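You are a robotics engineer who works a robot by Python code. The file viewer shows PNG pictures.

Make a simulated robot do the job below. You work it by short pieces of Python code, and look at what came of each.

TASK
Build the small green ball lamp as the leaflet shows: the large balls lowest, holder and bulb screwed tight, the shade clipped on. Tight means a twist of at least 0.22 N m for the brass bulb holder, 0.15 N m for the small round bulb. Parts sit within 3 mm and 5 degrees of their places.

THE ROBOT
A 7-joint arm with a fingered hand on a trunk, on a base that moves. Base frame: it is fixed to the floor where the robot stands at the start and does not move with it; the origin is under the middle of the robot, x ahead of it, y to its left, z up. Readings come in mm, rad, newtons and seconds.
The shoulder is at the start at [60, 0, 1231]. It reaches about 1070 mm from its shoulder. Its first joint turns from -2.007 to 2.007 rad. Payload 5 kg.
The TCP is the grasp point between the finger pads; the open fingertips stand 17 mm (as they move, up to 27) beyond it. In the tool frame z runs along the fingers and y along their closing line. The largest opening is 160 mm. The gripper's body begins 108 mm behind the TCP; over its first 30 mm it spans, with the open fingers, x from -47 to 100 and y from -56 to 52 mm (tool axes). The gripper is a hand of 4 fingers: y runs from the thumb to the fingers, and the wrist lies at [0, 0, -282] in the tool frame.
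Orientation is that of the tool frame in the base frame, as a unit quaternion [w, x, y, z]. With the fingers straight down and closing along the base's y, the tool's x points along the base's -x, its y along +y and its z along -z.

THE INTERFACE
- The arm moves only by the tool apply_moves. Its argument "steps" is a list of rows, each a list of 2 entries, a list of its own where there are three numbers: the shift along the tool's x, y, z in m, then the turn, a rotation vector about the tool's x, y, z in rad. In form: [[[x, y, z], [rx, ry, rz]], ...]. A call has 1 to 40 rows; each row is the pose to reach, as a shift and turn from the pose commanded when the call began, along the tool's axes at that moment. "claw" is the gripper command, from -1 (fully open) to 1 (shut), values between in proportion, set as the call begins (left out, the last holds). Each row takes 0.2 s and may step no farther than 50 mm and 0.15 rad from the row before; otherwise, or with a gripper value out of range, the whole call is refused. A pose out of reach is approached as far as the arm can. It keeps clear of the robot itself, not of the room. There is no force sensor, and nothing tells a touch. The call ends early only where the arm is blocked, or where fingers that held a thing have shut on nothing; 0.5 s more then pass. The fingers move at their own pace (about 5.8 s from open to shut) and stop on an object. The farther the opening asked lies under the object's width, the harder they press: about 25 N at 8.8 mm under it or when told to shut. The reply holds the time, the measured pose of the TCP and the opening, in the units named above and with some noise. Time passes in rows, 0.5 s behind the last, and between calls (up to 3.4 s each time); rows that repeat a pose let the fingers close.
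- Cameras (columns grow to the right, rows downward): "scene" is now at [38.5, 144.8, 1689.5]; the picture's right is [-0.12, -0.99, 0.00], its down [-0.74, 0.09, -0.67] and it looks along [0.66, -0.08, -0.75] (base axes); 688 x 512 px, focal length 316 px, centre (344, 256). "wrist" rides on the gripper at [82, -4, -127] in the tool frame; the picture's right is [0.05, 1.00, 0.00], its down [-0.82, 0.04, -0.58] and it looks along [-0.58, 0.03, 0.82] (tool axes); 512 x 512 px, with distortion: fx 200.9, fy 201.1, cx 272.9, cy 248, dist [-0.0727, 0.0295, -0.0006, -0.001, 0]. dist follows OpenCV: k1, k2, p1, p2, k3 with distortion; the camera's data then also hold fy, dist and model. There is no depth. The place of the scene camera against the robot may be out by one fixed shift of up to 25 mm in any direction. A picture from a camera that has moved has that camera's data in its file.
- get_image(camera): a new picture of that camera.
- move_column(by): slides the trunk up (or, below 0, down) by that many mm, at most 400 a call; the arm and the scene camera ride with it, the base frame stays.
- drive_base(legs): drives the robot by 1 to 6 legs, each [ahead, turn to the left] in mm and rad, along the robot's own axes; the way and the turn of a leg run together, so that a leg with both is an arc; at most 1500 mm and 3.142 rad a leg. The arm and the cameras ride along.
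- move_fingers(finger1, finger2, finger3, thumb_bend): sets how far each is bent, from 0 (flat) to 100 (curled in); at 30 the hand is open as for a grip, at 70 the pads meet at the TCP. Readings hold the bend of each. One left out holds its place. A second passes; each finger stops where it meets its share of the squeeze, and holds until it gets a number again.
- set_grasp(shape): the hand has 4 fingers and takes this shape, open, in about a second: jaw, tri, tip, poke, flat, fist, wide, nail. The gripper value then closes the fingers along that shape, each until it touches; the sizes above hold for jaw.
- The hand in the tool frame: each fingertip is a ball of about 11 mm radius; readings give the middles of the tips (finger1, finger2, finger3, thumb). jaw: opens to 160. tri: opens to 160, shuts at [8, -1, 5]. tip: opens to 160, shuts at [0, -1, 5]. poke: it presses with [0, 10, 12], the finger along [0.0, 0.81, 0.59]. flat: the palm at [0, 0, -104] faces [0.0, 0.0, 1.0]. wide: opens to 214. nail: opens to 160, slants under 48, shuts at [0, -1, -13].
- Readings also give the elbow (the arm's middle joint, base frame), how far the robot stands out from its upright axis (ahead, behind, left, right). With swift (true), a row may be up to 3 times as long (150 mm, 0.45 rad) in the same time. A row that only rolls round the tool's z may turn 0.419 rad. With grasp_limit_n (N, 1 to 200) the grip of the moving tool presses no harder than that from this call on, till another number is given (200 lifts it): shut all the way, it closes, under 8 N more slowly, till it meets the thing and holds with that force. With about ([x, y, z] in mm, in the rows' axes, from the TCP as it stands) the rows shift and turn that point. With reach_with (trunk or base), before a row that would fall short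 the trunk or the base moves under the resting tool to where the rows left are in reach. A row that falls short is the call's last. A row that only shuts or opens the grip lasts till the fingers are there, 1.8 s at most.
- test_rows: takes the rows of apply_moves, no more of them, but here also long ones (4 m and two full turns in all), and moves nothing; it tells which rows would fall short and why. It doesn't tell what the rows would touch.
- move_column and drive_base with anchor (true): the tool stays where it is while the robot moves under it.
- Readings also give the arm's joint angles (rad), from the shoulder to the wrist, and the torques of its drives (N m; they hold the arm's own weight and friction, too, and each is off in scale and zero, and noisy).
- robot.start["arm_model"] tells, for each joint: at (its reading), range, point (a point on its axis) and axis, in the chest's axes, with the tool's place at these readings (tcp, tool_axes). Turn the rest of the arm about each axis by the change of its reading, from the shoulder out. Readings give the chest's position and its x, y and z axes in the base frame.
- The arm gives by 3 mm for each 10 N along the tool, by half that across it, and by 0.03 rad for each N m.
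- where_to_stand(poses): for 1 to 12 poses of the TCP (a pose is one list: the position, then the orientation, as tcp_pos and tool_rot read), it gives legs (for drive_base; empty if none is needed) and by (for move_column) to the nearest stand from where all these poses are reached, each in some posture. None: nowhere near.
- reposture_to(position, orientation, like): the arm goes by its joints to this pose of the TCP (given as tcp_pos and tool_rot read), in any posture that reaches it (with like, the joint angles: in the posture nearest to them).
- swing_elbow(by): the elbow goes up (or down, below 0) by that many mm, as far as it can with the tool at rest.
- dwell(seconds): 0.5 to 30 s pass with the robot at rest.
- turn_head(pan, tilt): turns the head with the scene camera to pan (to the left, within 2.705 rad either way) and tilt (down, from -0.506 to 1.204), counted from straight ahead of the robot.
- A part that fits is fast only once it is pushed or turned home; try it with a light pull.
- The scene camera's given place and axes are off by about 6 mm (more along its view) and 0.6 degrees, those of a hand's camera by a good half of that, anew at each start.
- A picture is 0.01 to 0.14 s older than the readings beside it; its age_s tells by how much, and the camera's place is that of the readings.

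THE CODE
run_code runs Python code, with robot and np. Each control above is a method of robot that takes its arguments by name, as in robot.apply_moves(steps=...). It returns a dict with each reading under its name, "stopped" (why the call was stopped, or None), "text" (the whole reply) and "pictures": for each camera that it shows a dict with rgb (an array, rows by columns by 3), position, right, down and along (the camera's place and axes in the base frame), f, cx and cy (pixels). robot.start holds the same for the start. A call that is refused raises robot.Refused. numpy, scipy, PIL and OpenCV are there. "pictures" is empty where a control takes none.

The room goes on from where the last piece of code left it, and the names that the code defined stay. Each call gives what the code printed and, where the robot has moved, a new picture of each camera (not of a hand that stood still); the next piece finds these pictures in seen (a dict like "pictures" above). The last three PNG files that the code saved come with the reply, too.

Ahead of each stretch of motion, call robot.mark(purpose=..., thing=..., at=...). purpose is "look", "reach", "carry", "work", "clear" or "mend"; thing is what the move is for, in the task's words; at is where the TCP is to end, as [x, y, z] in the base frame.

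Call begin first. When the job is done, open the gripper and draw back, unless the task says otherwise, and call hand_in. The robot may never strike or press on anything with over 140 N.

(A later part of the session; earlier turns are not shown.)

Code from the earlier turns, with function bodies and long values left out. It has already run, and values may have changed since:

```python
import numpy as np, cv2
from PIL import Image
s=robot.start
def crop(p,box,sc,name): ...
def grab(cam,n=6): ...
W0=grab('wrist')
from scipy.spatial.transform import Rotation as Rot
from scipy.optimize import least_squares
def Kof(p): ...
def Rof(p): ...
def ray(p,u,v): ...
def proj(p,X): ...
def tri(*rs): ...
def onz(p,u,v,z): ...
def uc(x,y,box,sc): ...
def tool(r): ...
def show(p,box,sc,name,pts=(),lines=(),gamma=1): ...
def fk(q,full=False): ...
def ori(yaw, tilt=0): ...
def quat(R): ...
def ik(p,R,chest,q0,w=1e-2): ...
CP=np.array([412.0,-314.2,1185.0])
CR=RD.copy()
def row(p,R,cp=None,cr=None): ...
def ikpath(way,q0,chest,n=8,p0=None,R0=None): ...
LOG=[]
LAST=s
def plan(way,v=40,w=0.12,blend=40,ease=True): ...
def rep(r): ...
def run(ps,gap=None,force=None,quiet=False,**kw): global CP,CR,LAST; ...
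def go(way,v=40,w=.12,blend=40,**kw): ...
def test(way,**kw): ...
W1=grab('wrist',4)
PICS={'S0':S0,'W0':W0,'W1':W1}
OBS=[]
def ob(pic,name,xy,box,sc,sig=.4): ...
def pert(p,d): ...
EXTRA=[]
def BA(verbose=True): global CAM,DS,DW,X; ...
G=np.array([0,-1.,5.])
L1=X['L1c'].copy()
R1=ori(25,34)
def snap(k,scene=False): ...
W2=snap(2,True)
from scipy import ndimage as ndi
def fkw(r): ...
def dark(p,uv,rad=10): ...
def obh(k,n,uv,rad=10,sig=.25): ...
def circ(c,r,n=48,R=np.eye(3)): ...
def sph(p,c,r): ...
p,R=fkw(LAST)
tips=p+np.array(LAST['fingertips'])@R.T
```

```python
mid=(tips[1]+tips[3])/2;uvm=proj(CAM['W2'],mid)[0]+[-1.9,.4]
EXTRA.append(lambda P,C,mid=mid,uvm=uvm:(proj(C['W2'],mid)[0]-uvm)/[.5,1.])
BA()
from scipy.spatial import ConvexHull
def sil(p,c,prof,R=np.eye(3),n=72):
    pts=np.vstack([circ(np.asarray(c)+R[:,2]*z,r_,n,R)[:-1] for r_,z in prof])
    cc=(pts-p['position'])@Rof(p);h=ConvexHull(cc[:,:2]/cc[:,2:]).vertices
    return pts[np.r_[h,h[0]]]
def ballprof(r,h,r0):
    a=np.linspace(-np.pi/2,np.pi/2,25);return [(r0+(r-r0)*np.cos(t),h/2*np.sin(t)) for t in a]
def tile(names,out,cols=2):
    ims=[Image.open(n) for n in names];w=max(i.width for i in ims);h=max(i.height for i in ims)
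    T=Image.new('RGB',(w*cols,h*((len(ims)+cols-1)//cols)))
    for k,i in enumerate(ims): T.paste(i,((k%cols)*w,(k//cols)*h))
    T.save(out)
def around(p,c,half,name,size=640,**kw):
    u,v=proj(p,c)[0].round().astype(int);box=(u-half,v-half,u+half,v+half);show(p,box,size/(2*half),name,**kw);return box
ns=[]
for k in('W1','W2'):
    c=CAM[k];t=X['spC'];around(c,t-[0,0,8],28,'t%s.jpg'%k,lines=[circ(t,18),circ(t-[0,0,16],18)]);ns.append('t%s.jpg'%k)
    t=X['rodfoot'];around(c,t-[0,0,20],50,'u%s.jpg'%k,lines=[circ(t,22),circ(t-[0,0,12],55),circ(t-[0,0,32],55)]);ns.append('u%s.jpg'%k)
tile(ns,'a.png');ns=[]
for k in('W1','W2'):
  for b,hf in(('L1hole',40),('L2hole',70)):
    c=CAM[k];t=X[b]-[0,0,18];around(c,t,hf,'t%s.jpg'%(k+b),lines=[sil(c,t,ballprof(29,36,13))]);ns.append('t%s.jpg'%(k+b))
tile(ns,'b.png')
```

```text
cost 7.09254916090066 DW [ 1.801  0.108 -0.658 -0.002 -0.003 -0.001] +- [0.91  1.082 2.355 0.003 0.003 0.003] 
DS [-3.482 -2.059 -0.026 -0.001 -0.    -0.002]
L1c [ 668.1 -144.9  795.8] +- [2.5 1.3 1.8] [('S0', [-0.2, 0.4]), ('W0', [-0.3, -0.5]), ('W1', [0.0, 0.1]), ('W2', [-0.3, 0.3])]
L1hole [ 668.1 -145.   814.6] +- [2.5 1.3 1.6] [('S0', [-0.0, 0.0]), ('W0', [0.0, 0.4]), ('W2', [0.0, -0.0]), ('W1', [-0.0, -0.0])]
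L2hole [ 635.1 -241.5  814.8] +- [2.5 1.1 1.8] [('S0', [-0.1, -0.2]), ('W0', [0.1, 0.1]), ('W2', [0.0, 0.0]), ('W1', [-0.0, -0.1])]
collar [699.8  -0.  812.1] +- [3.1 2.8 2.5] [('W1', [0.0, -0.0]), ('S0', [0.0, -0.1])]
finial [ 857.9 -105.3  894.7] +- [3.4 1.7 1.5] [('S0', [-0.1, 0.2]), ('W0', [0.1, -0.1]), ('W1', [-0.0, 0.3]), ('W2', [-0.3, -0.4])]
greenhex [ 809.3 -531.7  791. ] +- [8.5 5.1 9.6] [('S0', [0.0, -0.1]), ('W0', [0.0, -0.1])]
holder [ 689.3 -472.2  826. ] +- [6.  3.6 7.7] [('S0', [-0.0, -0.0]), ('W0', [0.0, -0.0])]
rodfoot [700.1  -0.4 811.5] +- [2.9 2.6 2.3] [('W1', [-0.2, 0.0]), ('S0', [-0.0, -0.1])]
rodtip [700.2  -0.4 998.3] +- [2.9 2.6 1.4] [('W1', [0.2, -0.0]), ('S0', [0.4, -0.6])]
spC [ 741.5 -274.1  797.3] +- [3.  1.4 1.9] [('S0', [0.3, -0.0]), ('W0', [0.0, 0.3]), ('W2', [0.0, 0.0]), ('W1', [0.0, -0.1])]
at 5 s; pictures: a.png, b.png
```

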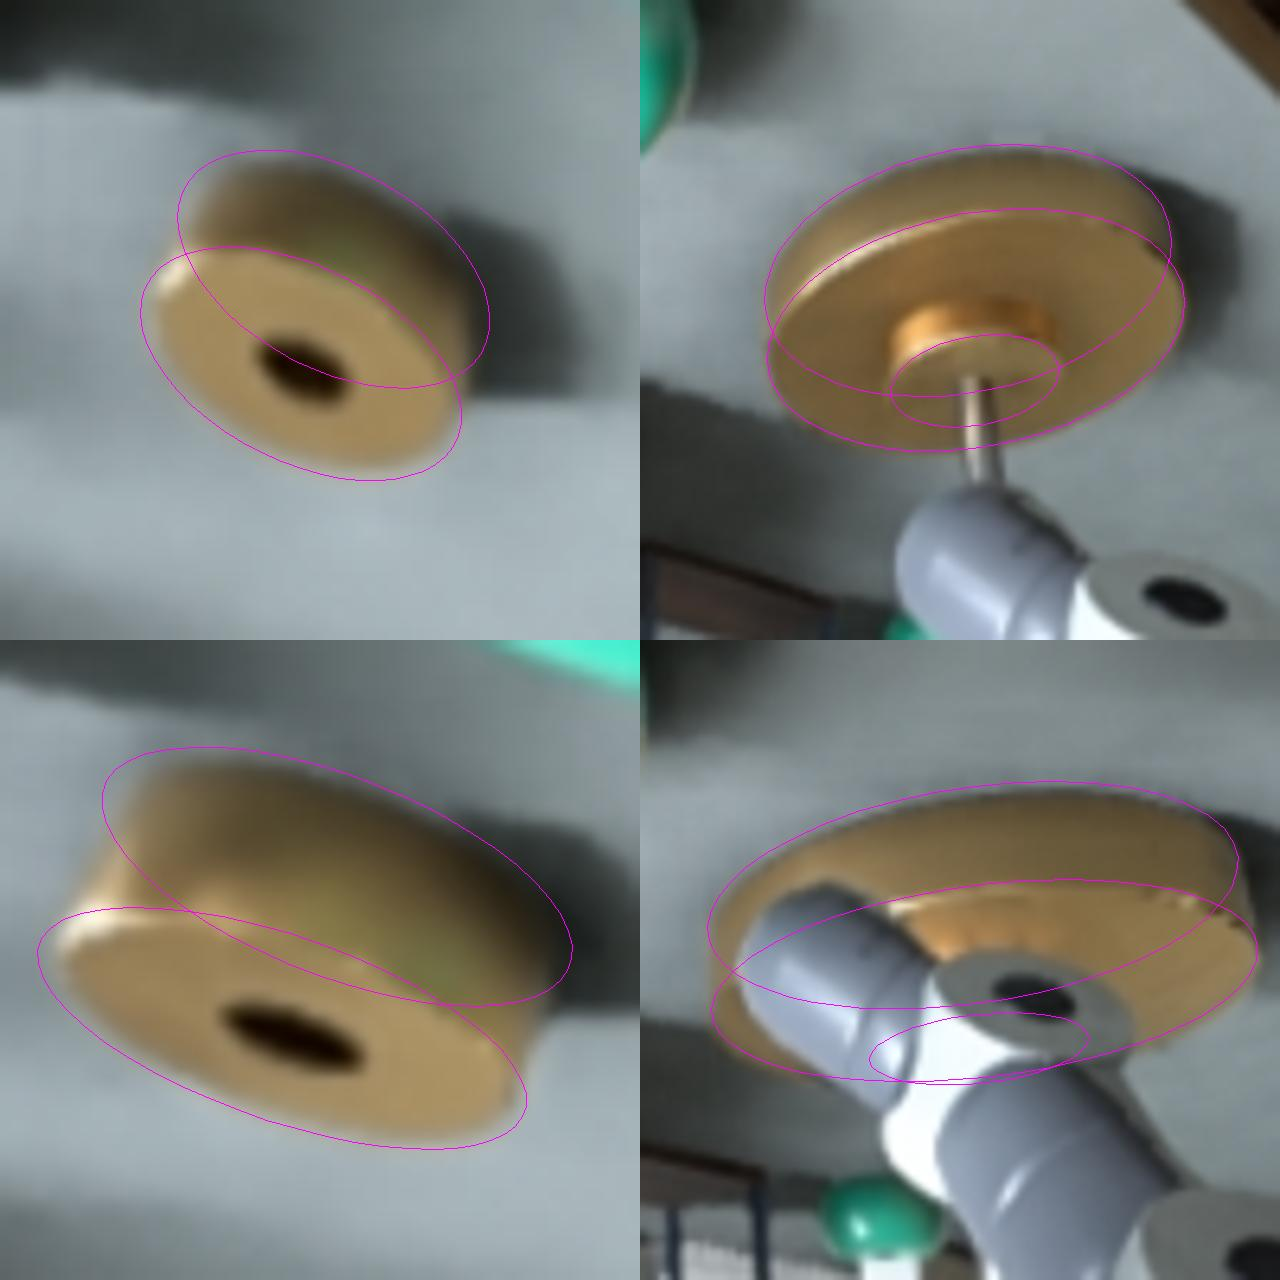

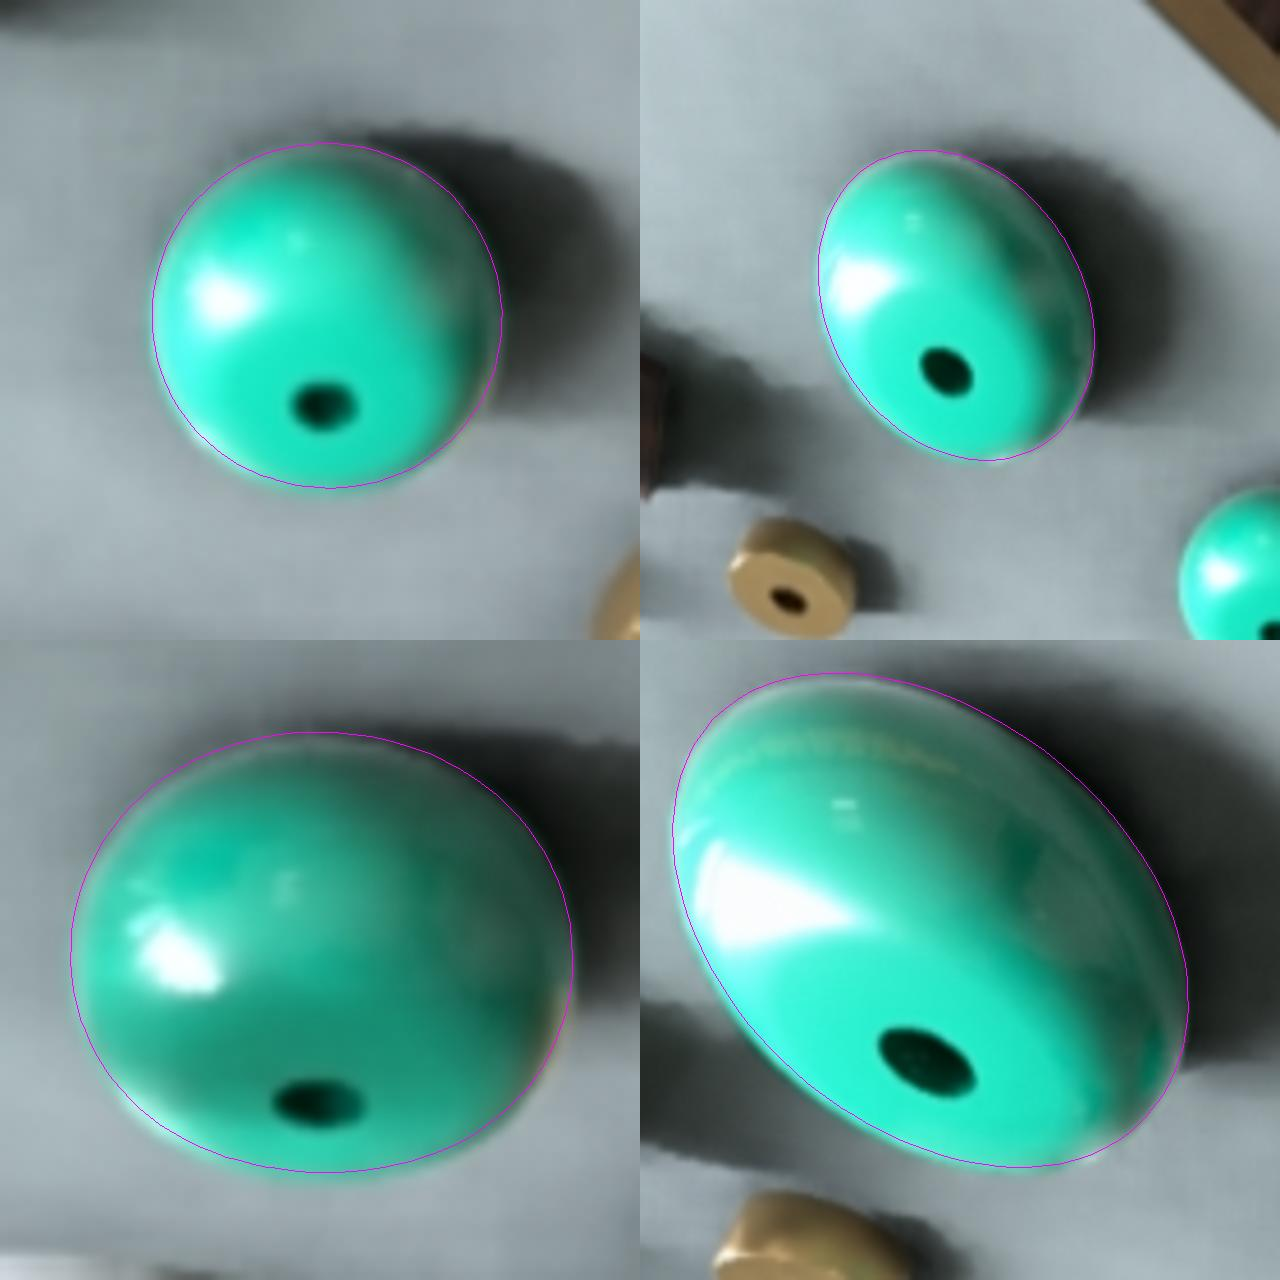

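```python
ZT=780.5
L1=np.array([668.3,-144.9,799.3])
r=go([(L1-R1@G,R1)],v=15)
W3=snap(3)
r=run([(CP,CR)],gap=0,force=12)
W4=snap(4,True)
show(W3,(180,160,370,300),6,'a.png');show(W4,(180,160,370,300),6,'b.png')
```

```text
t 6.1 stop None tcp [ 663.7 -147.3  803. ] err [-1.643 -2.125 -0.445] rot err [-0.     0.005  0.002] gap 77.6 bend [1.0, 51.0, 1.0, 51.0]
  tips [[30.1, 125.4, -15.2], [0.2, 49.0, 6.3], [-30.6, 124.7, -15.3], [0.0, -52.2, 4.1]] 
  q [0.922, 1.155, 0.59, 1.808, -0.41, -0.007, -2.321] tau [-0.73, -18.22, 11.4, -3.43, -0.02, -0.57, 0.11] chest [0.5, 0.0, 1230.6] elbow [297.0, -278.0, 1357.1]
cam in read tool [  80.007   -3.    -128.475] in cmd [  81.64    -4.685 -129.798]
t 8.0 stop None tcp [ 663.6 -147.3  803. ] err [-1.743 -2.125 -0.445] rot err [-0.003  0.006  0.002] gap 51.0 bend [12.0, 57.0, 11.0, 57.0]
  tips [[29.1, 112.9, -5.6], [0.2, 35.7, 6.1], [-29.9, 113.2, -5.9], [-0.4, -38.5, 4.2]] 
  q [0.922, 1.154, 0.59, 1.808, -0.41, -0.007, -2.321] tau [-0.38, -18.01, 12.0, -3.82, -0.08, -0.68, 0.06] chest [0.5, 0.0, 1230.6] elbow [298.9, -278.2, 1358.5]
cam in read tool [  80.266   -3.061 -128.264] in cmd [  81.68    -4.552 -129.825]
at 8 s; pictures: scene, wrist, a.png, b.png
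```

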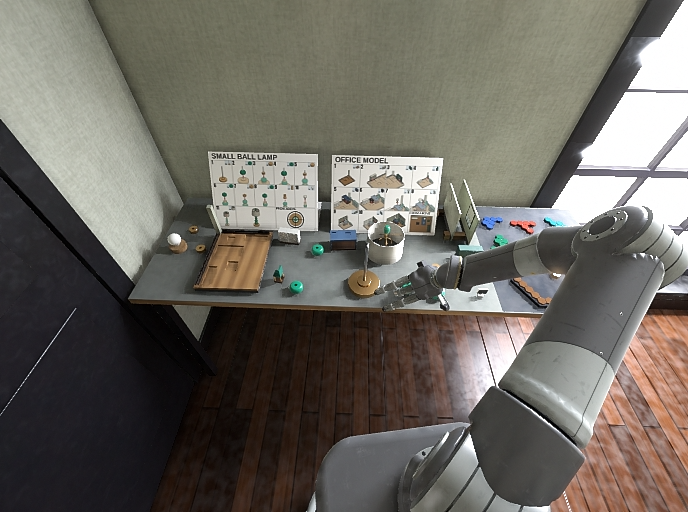

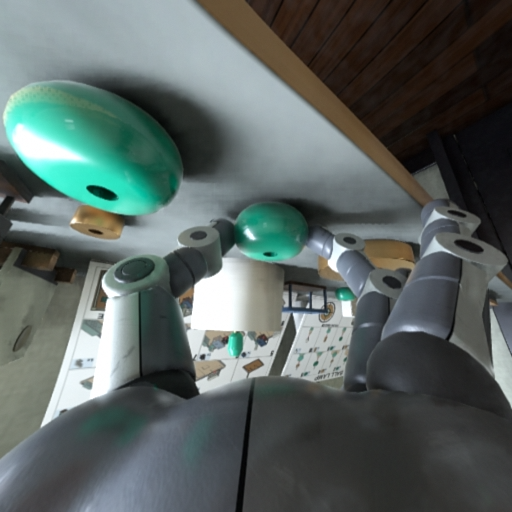

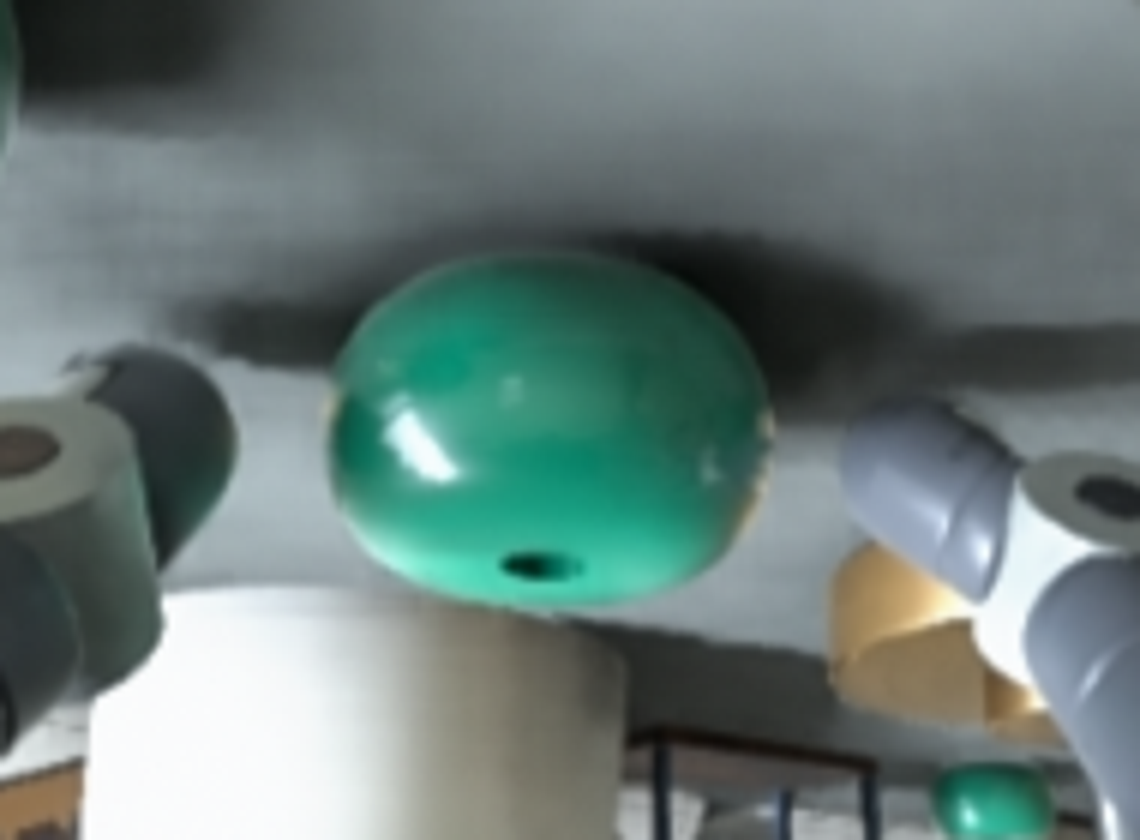

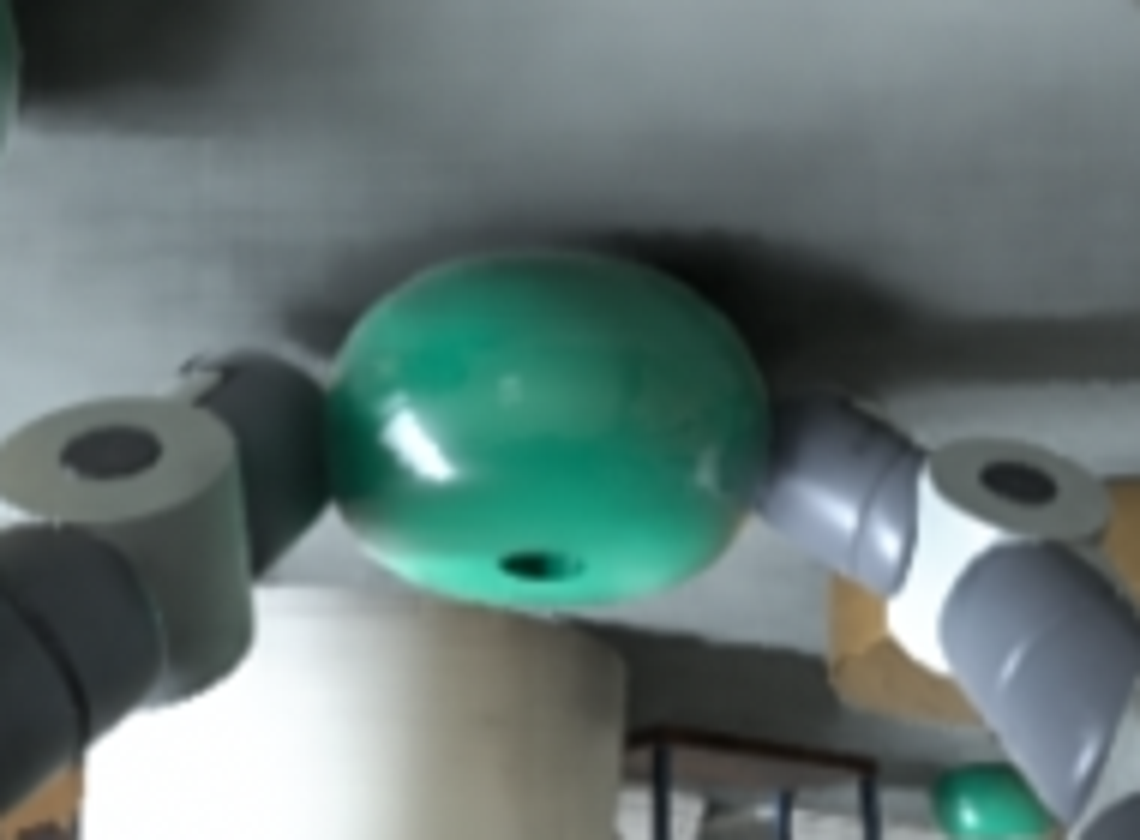

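```python
RL=ori(45,34)
robot.mark(purpose='carry',thing='first large ball',at=[697.,-2.,834.])
r=go([(CP+[0,0,90],R1),(np.array([697,-75,1030])-RL@G,RL)],v=35,w=.08)
W5=snap(5,True)
show(W5,(180,60,400,300),5,'a.png')
```

```text
t 9.2 stop stopped in row 5: the held thing left the tool; the commanded pose is now the measured one tcp [ 668.6 -136.3  912.4] err [ -25.716  -60.03  -121.745] rot err [-0.005  0.    -0.301] gap 28.4 bend [22.0, 69.0, 18.0, 63.0]
  tips [[30.7, 101.6, 2.0], [0.0, 14.6, 2.0], [-29.4, 105.6, -1.0], [-0.9, -22.6, 1.9]] 
  q [0.995, 0.953, 0.724, 1.888, -0.447, 0.169, -2.316] tau [-1.33, -16.01, 12.29, -5.14, -0.06, -0.67, 0.03] chest [-0.1, 0.1, 1230.6] elbow [263.0, -265.1, 1430.3]
t: 9.2
tcp_pos: [668.6, -136.3, 912.4]
tool_rot: [0.283, -0.23, 0.929, 0.068]
finger_gap: 28.4
shape: tip
bend: [22.0, 69.0, 18.0, 63.0]
fingertips: [[30.7, 101.6, 2.0], [0.0, 14.6, 2.0], [-29.4, 105.6, -1.0], [-0.9, -22.6, 1.9]]
joint angles: [0.995, 0.953, 0.724, 1.888, -0.447, 0.169, -2.316]
joint torques: [-1.33, -16.01, 12.29, -5.14, -0.06, -0.67, 0.03]
elbow: [263.0, -265.1, 1430.3]
joints allow a turn about the tool's z of: [6.283, -1.222]
trunk travel left (down, up): [-840.0, 150.0]
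robot x, y, heading: [2.0, -1.8, -0.0]
stands out: [701.0, 302.0, 345.0, 346.0]
chest position: [-0.1, 0.1, 1230.6]
chest axes: [[1.0, 0.0, 0.0003], [0.0, 1.0, 0.0], [-0.0003, 0.0, 1.0]]
head pan, tilt: [-0.119, 0.841]
stopped in row 5: the held thing left the tool; the commanded pose is now the measured one
Traceback (most recent call last):
  File "code17", line 4, in <module>
    r=go([(CP+[0,0,90],R1),(np.array([697,-75,1030])-RL@G,RL)],v=35,w=.08)
  File "code9", line 35, in go
    def go(way,v=40,w=.12,blend=40,**kw): return run(plan(way,v,w,blend),**kw)
                                                 ~~~^^^^^^^^^^^^^^^^^^^^^^^^^^
  File "code9", line 33, in run
    if r['stopped']: print(r['text']); raise RuntimeError('stopped')
                                       ^^^^^^^^^^^^^^^^^^^^^^^^^^^^^
RuntimeError: stopped
at 10 s; pictures: scene, wrist
```

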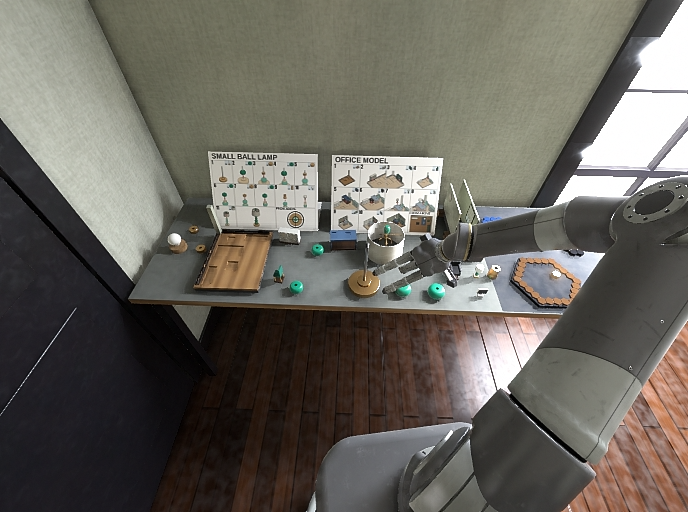

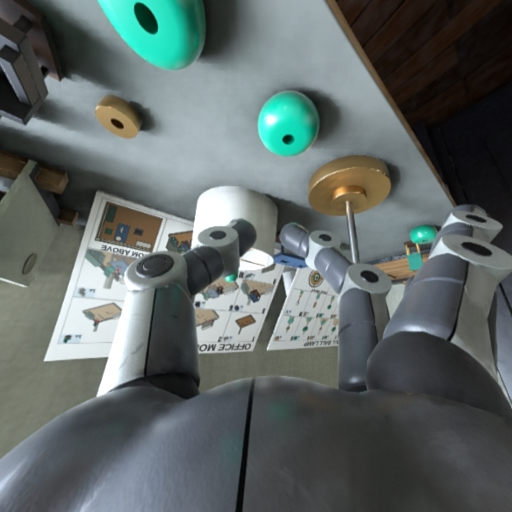

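```python
robot.mark(purpose='mend',thing='first large ball',at=[652.,-150.,803.])
LAST=r=robot.dwell(seconds=.5);CP,CR=tool(r);rep(r);print(fkw(r)[0])
W5=snap(5,True)
show(W5,(190,180,350,290),7,'a.png')
show(W0,(105,170,430,290),4,'b.png')
show(W1,(160,190,380,280),6,'c.png')
obh('W3','L1hole',(270,254),9,.6);obh('W3','L2hole',(102,192),20,.4);obh('W3','spC',(94,232),11,.4)
obh('W5','L2hole',(146,18),17,.5);obh('W5','spC',(116,124),9)
BA()
print(onz(CAM['W5'],*dark(W5,(287,139),8)[0],X['L1hole'][2]))
```

```text
t 10.5 stop None tcp [ 668.7 -136.4  912.3] err [0. 0. 0.] rot err [0. 0. 0.] gap 0.0 bend [1.0, 71.0, 2.0, 70.0]
  tips [[29.7, 123.8, -15.5], [0.5, 8.3, 6.7], [-30.6, 124.1, -14.5], [-0.2, -11.4, 4.2]] 
  q [0.995, 0.953, 0.724, 1.888, -0.447, 0.169, -2.316] tau [-0.76, -16.86, 12.27, -5.13, 0.02, -0.57, 0.06] chest [0.4, 0.0, 1230.6] elbow [263.0, -265.1, 1430.3]
[ 670.198 -136.369  911.358]
cam in read tool [  80.572   -4.786 -126.207] in cmd [  80.572   -4.786 -126.207]
W3 L1hole [268.044 253.836] [3.846 8.595]
W3 L2hole [101.895 192.229] [10.787 32.326]
W3 spC [ 95.36  231.339] [ 3.877 15.116]
W5 L2hole [145.454  17.914] [16.72  35.959]
W5 spC [116.78  123.527] [ 6.831 15.01 ]
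cost 8.276263277639202 DW [ 2.206 -0.1   -0.732 -0.002 -0.004 -0.001] +- [0.784 0.984 2.302 0.003 0.003 0.003] 
DS [-2.526 -1.569  1.383 -0.001 -0.    -0.003]
L1c [ 667.2 -145.3  796.5] +- [2.3 1.2 1.6] [('S0', [-0.1, 0.4]), ('W0', [-0.4, -0.5]), ('W1', [0.0, 0.1]), ('W2', [-0.3, 0.3])]
L1hole [ 667.2 -145.4  815.3] +- [2.3 1.2 1.4] [('S0', [0.0, 0.0]), ('W0', [0.0, 0.4]), ('W2', [0.0, 0.1]), ('W1', [-0.0, -0.1]), ('W3', [0.2, -0.3])]
L2hole [ 634.6 -241.6  815.2] +- [2.2 1.1 1.5] [('S0', [-0.1, -0.2]), ('W0', [0.1, 0.1]), ('W2', [-0.1, -0.0]), ('W1', [-0.0, -0.1]), ('W3', [-0.0, 0.0]), ('W5', [0.2, 0.0])]
collar [699.3  -0.7 812.4] +- [3.  2.6 2.4] [('W1', [0.0, -0.0]), ('S0', [0.0, -0.2])]
finial [ 857.  -105.7  894.9] +- [3.1 1.6 1.5] [('S0', [-0.1, 0.2]), ('W0', [0.1, -0.1]), ('W1', [-0.0, 0.3]), ('W2', [-0.3, -0.4])]
greenhex [ 809.3 -532.   790.5] +- [8.4 5.1 9.6] [('S0', [0.0, -0.1]), ('W0', [0.0, -0.1])]
holder [ 689.1 -472.3  825.9] +- [5.9 3.5 7.7] [('S0', [-0.0, -0.0]), ('W0', [0.0, -0.0])]
rodfoot [699.5  -1.1 811.9] +- [2.8 2.4 2.3] [('W1', [-0.1, -0.0]), ('S0', [-0.0, -0.1])]
rodtip [699.5  -1.1 998.2] +- [2.8 2.4 1.4] [('W1', [0.2, -0.0]), ('S0', [0.4, -0.5])]
spC [ 741.  -274.2  797.6] +- [2.6 1.3 1.6] [('S0', [0.3, -0.0]), ('W0', [0.0, 0.4]), ('W2', [0.1, 0.0]), ('W1', [0.0, -0.0]), ('W3', [0.0, -0.0]), ('W5', [-0.1, -0.0])]
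[ 657.911 -130.007  815.258]
at 11 s; pictures: scene, wrist, a.png, b.png, c.png
```

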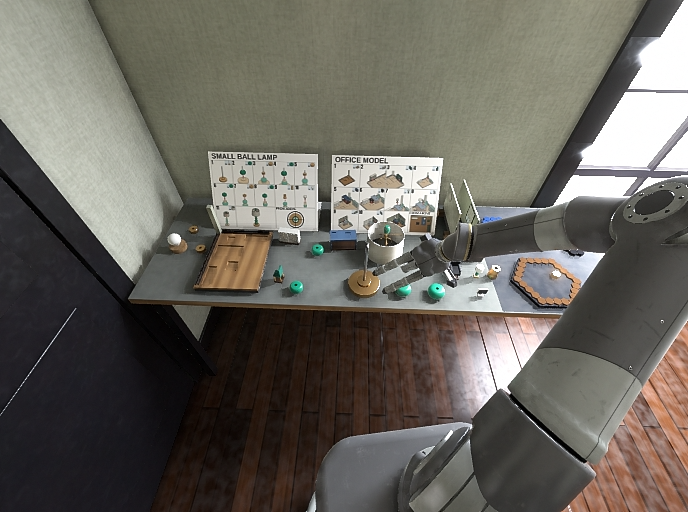

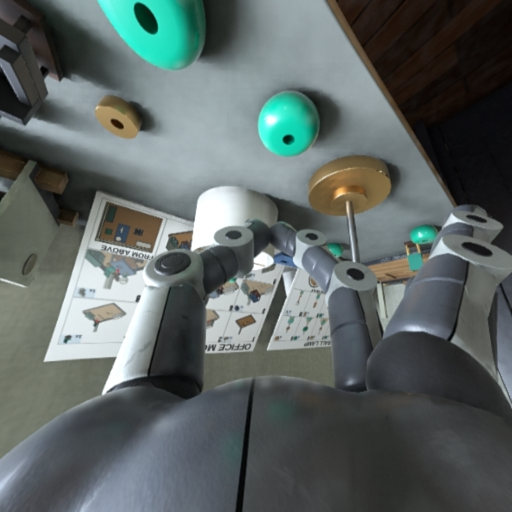

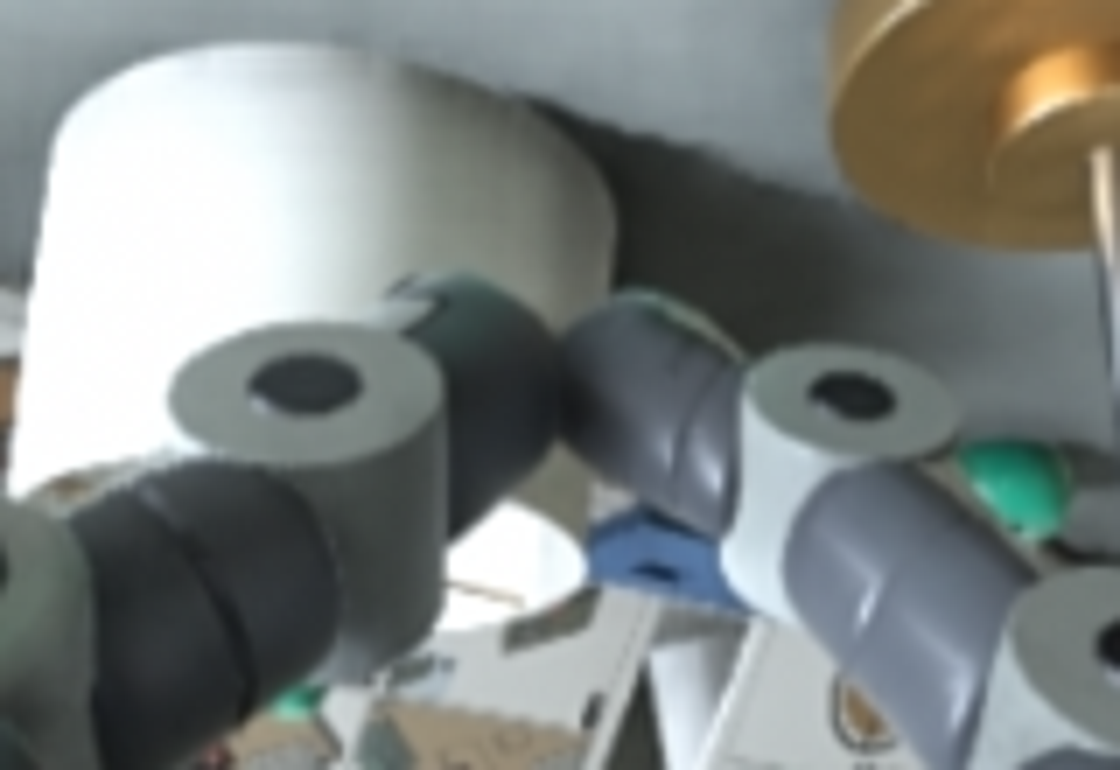

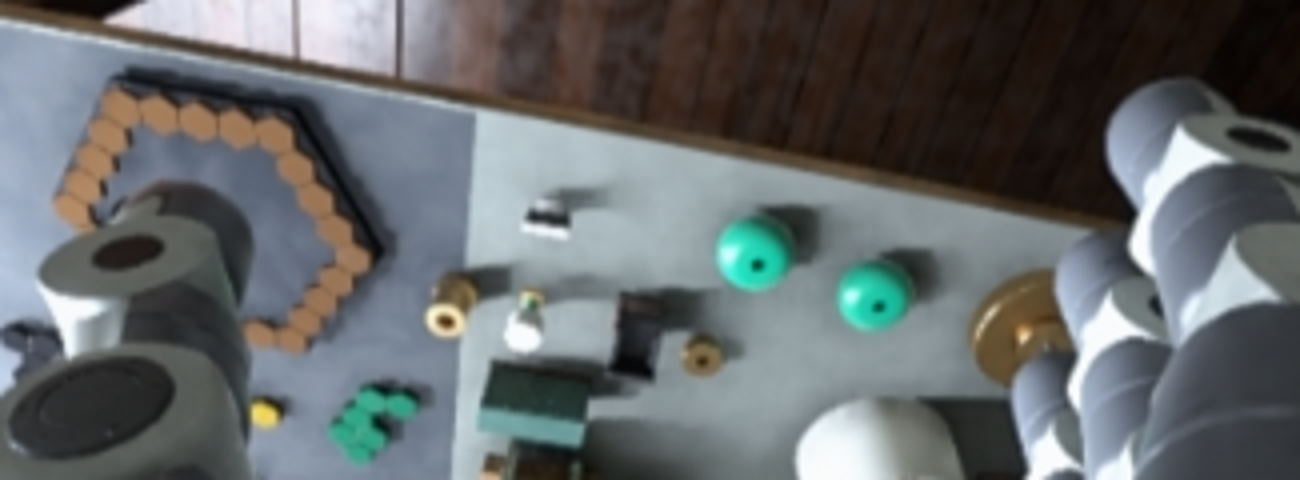

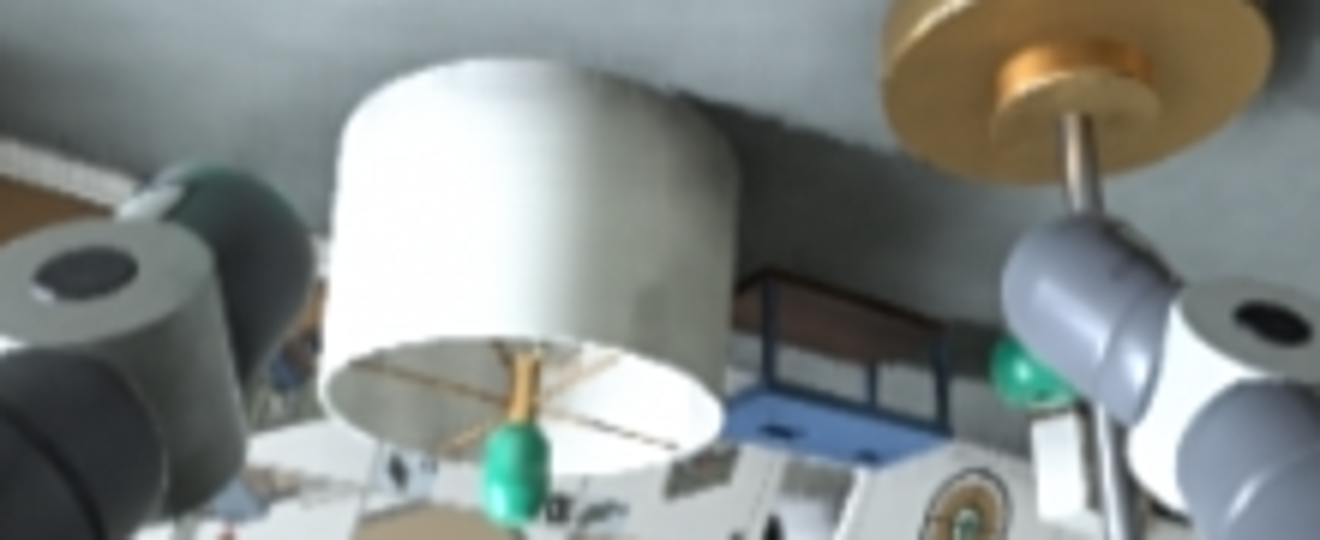

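```python
L1=np.array([657.9,-130.0,798.]);RV=ori(40,0)
robot.mark(purpose='mend',thing='first large ball',at=[658.,-130.,801.])
r=robot.set_grasp(shape='jaw')
r=go([(np.r_[L1[:2],838]-RV@[0,-1,0],RV)],v=10,w=.05,gap=76)
W6=snap(6,True)
show(W6,(170,110,380,290),6,'a.png')
```

```text
t 14.7 stop None tcp [ 657.1 -129.5  838.3] err [-0.157 -0.266  0.3  ] rot err [-0.001  0.002 -0.004] gap 76.3 bend [51.0, 51.0, 51.0, 51.0]
  tips [[30.8, 48.2, 6.3], [0.1, 48.6, 6.0], [-30.3, 49.0, 6.5], [0.1, -50.6, 3.9]] 
  q [0.461, 1.028, 0.358, 1.51, -0.702, 0.81, -2.356] tau [-0.23, -21.08, 5.86, -6.99, -0.11, 0.27, 0.02] chest [0.4, 0.1, 1230.6] elbow [380.5, -144.8, 1396.1]
cam in read tool [  80.295   -4.189 -125.652] in cmd [  80.367   -4.056 -126.1  ]
at 15 s; pictures: scene, wrist, a.png
```

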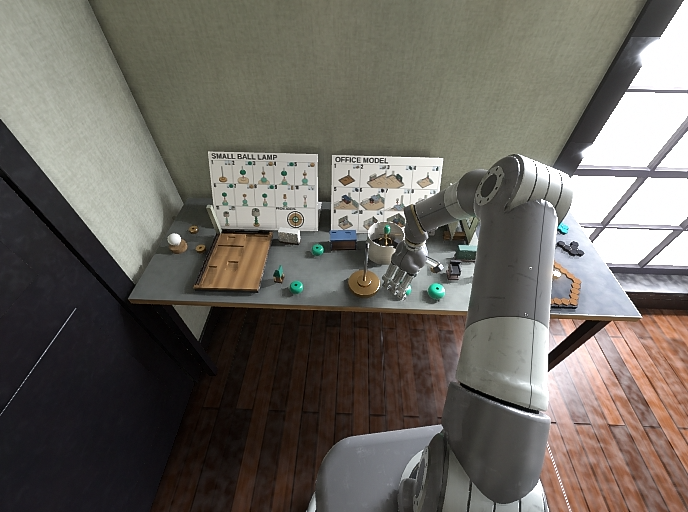

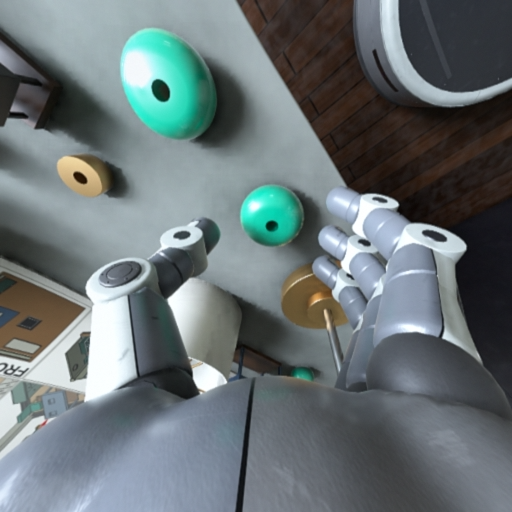

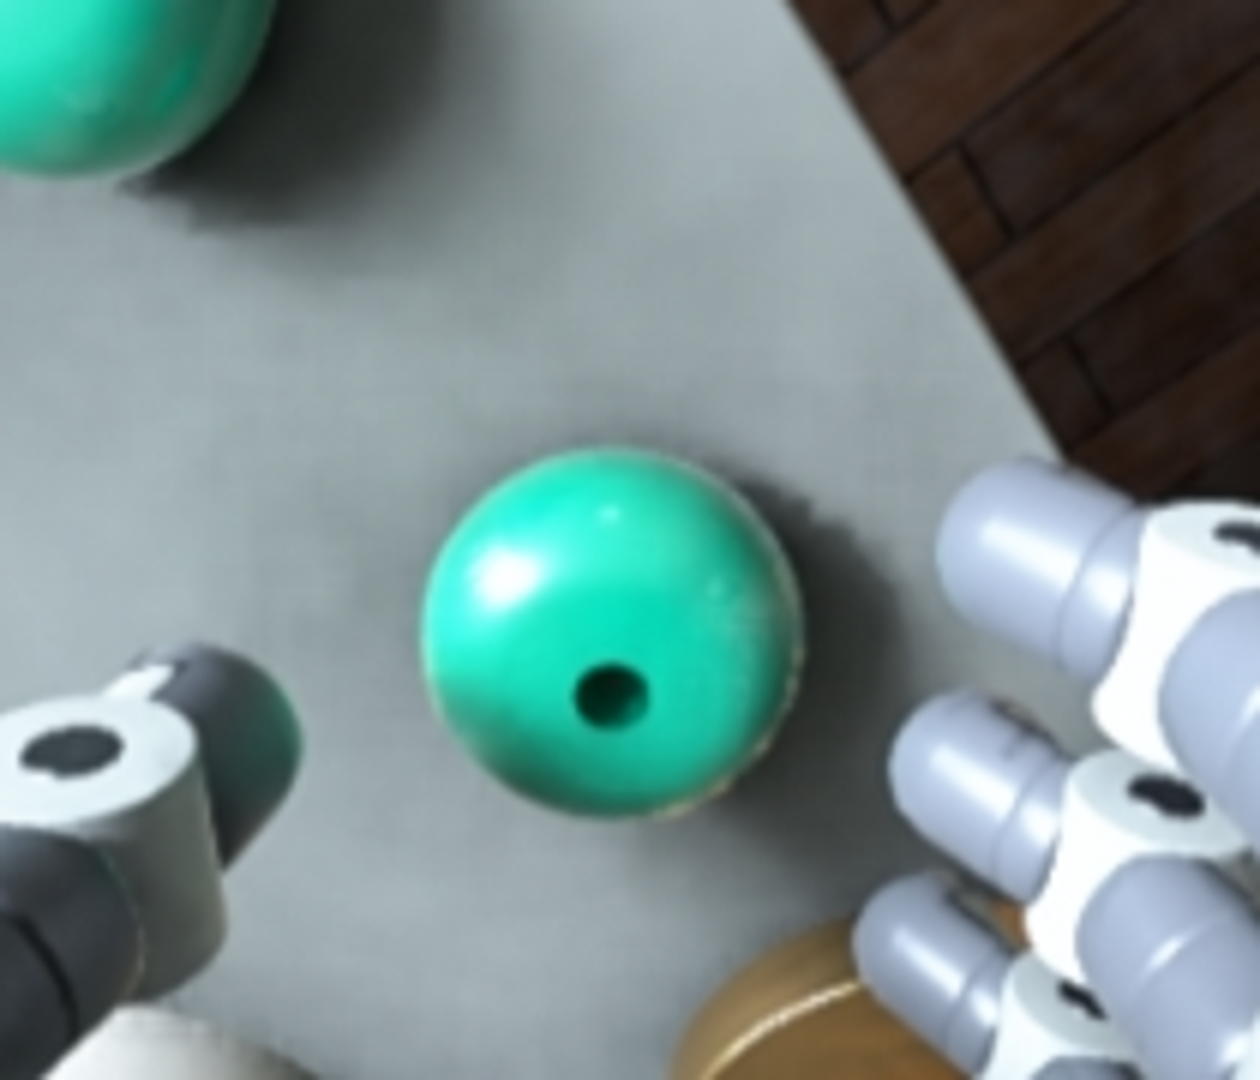

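```python
def orth(R): U,_,V=np.linalg.svd(R);return U@V
M0p=np.array([81.7,-4.4,-127.3]);M0R=Rot.from_matrix(np.array([fkw(PICS[k]['r'])[1].T@orth(Rof(PICS[k])) for k in PICS if k[0]=='W'])).mean().as_matrix()
def toolprior(p):
    Rc=orth(Rof(p))@M0R.T;pc=p['position']-Rc@M0p
    pf,Rf=fkw(p['r']);pr,Rr=tool(p['r'])
    return (pc+pf+pr)/3,Rot.from_matrix(np.array([Rc,orth(Rf),Rr])).mean().as_matrix(),(pc-pf,pr-pf,Rot.from_matrix(Rc@Rf.T).as_rotvec(),Rot.from_matrix(Rr@Rf.T).as_rotvec())
for k in PICS:
    if k[0]=='W': print(k,toolprior(PICS[k])[2])
def mk(p,pos,R):
    q=dict(p);q['position']=pos;q['right'],q['down'],q['along']=R.T;return q
def pj(p,c):
    x=c[:,0]/c[:,2];y=c[:,1]/c[:,2];k1,k2,p1,p2,k3=p.get('dist',np.zeros(5));r2=x*x+y*y;a=1+k1*r2+k2*r2*r2
    return np.c_[p['f']*(x*a+2*p1*x*y+p2*(r2+2*x*x))+p['cx'],p.get('fy',p['f'])*(y*a+p1*(r2+2*y*y)+2*p2*x*y)+p['cy']]
def proj(p,X): return pj(p,(np.atleast_2d(np.asarray(X,float))-p['position'])@Rof(p))
rod_=lambda v:cv2.Rodrigues(np.asarray(v,float))[0]
TOBS=[(np.array(t),np.array(uc(*a,(170,110),6))) for t,a in zip([[30,48.6,6.2],[0,48.6,6.2],[-30,48.6,6.2],[0,-50.6,4]],[(1028,550),(967,768),(921,941),(205,740)])]
EXTRA=EXTRA[:2]
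def BA(verbose=True):
    global X,CAM,MP,MR,DS,TP,DF
    names=sorted({o[1] for o in OBS});names=[n for n in names if sum(o[1]==n for o in OBS)>1]
    pn=sorted({o[0] for o in OBS});N=13+6*len(pn)
    x0=np.r_[np.zeros(N),np.concatenate([tri(*[ray(PICS[o[0]],*o[2]) for o in OBS if o[1]==n])[0] for n in names])]
    sw=np.array([2.5,2.5,4,.006,.006,.006]);ss=np.array([12,12,14,.008,.008,.008]);sp=np.array([.6,.6,.6,.0015,.0015,.0015])
    by={k:[o for o in OBS if o[0]==k and o[1] in names] for k in pn}
    by={k:([names.index(o[1]) for o in v],np.array([o[2] for o in v]),np.array([o[3] for o in v])[:,None]) for k,v in by.items() if v}
    pri={k:toolprior(PICS[k])[:2] if k[0]=='W' else (PICS[k]['position'],orth(Rof(PICS[k]))) for k in pn}
    def un(x):
        d=x[:6]*sw;mp=M0p+M0R@d[:3];mR=M0R@rod_(d[3:]);C={};T={}
        for i,k in enumerate(pn):
            e=x[13+6*i:19+6*i]*sp;p,R=pri[k]
            if k[0]=='W': p=p+e[:3];R=R@rod_(e[3:]);T[k]=(p,R);C[k]=mk(PICS[k],p+R@mp,R@mR)
            else: e=e+x[6:12]*ss;C[k]=mk(PICS[k],p+R@e[:3],R@rod_(e[3:]))
        return C,x[N:].reshape(-1,3),mp,mR,T
    def f(x):
        C,P,mp,mR,T=un(x);r=[x[:N]]
        for k,(ii,uv,sg) in by.items(): r.append(((proj(C[k],P[ii])-uv)/sg).ravel())
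        r.append(((pj(W0,(np.array([t[0] for t in TOBS])-mp)@mR)-[t[1] for t in TOBS])/.8).ravel())
        Pd=dict(zip(names,P))
        for e in EXTRA: r.append(np.atleast_1d(e(Pd,C)))
        return np.concatenate(r)
    o=least_squares(f,x0,loss='soft_l1',f_scale=2,ftol=1e-5);CAM,P,MP,MR,TP=un(o.x);X=dict(zip(names,P));DS=o.x[6:12]*ss
    sd=np.sqrt(np.diag(np.linalg.inv(o.jac.T@o.jac)))
    print('cost',round(o.cost,1),'mount',MP,o.x[3:6]*sw[3:],'+-',sd[:6]*sw,'DS',DS)
    if verbose:
        for i,n in enumerate(names):
            if n[0]!='_' and (verbose is True or n in verbose): print(n,X[n].round(1),'+-',sd[N+3*i:][:3].round(1),' '.join('%s%s'%(q[0],(proj(CAM[q[0]],X[n])[0]-q[2]).round(1).tolist()) for q in OBS if q[1]==n))
def cam(k):
    if k in CAM: return CAM[k]
    if k[0]=='S': return pert(PICS[k],DS)
    p,R,_=toolprior(PICS[k]);return mk(PICS[k],p+R@MP,R@MR)
OBS[:]=[o for o in OBS if o[1] not in('L1c','collar')];EXTRA=EXTRA[:1]
obh('W5','L1b',(287,139),8);obh('W6','L1b',(271,226),10);obh('W6','L2hole',(160,90),16);obh('W6','spC',(79,177),10)
ob('W5','rodfoot',(1114,150),(190,180),7,.8)
OBS[-1]=('W5','rodfoot',np.array([349.3,201.8]),.8)
EXTRA.append(lambda P,C:np.array([P['L1hole'][2]-P['L2hole'][2],P['L1b'][2]-P['L2hole'][2]])/.3)
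BA()
rl=[[X['rodfoot']+d,X['rodtip']+d] for d in ([0,0,0],)]
ns=[]
for k in('W1','W5','W6','S0'):
    t=X['rodfoot'];around(cam(k),t+[0,0,0],45 if k[0]=='W' else 25,'t%s.jpg'%k,pts=[t],lines=[circ(t,22),circ(t-[0,0,12],55)]+rl);ns.append('t%s.jpg'%k)
tile(ns,'a.png')
```

```text
W0 (array([-1.501,  0.056,  0.351]), array([ 0.333,  0.667, -0.123]), array([ 0.002,  0.002, -0.   ]), array([0.002, 0.001, 0.   ]))
W1 (array([ 0.623, -0.085,  1.037]), array([ 0.476, -1.886,  0.88 ]), array([ 0.   , -0.001, -0.001]), array([ 0.001,  0.001, -0.   ]))
W2 (array([-0.427, -1.222,  0.047]), array([-0.468, -0.21 ,  0.923]), array([-0.   , -0.   , -0.002]), array([-0.001,  0.   , -0.   ]))
W3 (array([-0.662,  0.602,  1.639]), array([-0.888, -0.761, -0.327]), array([-0.   , -0.   ,  0.001]), array([-0.   ,  0.   ,  0.003]))
W4 (array([-1.069,  0.998,  1.033]), array([-1.288, -0.421, -0.875]), array([0.   , 0.001, 0.001]), array([-0.001,  0.003,  0.002]))
W5 (array([ 0.127, -0.053,  0.368]), array([-1.498, -0.031,  0.942]), array([-0.001, -0.001,  0.001]), array([ 0.002, -0.001,  0.003]))
W6 (array([ 0.299,  0.898, -0.416]), array([-0.736,  0.015,  1.268]), array([-0.   , -0.001, -0.   ]), array([ 0.001, -0.001,  0.   ]))
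W5 L1b [287.741 138.975] [ 9.257 11.069]
W6 L1b [271.206 225.571] [10.627 12.102]
W6 L2hole [160.407  90.17 ] [16.578 23.985]
W6 spC [ 79.855 177.498] [ 9.164 16.361]
cost 8.5 mount [  81.805   -1.362 -127.554] [-0.002 -0.003 -0.002] +- [0.512 0.471 0.787 0.002 0.002 0.002] DS [-2.435 -0.894  3.295 -0.001 -0.001 -0.004]
L1b [ 658.1 -128.3  814.7] +- [0.8 0.7 0.8] W5[0.1, 0.1] W6[-0.1, -0.1]
L1hole [ 667.2 -144.4  814.7] +- [1.  0.7 0.8] S0[-0.0, 0.1] W0[-0.0, 0.2] W2[-0.1, 0.1] W1[-0.1, -0.1] W3[0.6, -0.1]
L2hole [ 634.7 -240.5  814.7] +- [0.8 0.6 0.8] S0[-0.2, -0.1] W0[0.0, -0.1] W2[-0.0, -0.1] W1[0.0, -0.1] W3[-0.1, 0.1] W5[0.1, 0.1] W6[0.0, 0.0]
finial [ 857.  -104.3  894.3] +- [2.4 1.2 1.2] S0[-0.2, 0.2] W0[0.1, -0.2] W1[-0.1, 0.3] W2[-0.3, -0.3]
greenhex [ 809.4 -529.8  791.1] +- [8.3 4.9 9.4] S0[0.0, -0.1] W0[0.0, -0.1]
holder [ 689.3 -470.4  826.5] +- [5.6 3.4 7.6] S0[-0.0, -0.0] W0[0.0, -0.0]
rodfoot [698.6  -0.4 812. ] +- [2.  2.2 2. ] W1[-0.1, 0.0] S0[-0.0, -0.0] W5[-0.6, -0.0]
rodtip [698.6  -0.4 997.8] +- [2.  2.2 0.9] W1[0.2, -0.0] S0[0.5, -0.4]
spC [ 741.3 -273.   797.1] +- [1.2 0.9 0.9] S0[0.3, 0.0] W0[-0.1, 0.2] W2[0.1, 0.0] W1[0.0, 0.0] W3[0.1, 0.0] W5[-0.1, -0.1] W6[-0.1, 0.0]
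at 15 s; pictures: a.png
```

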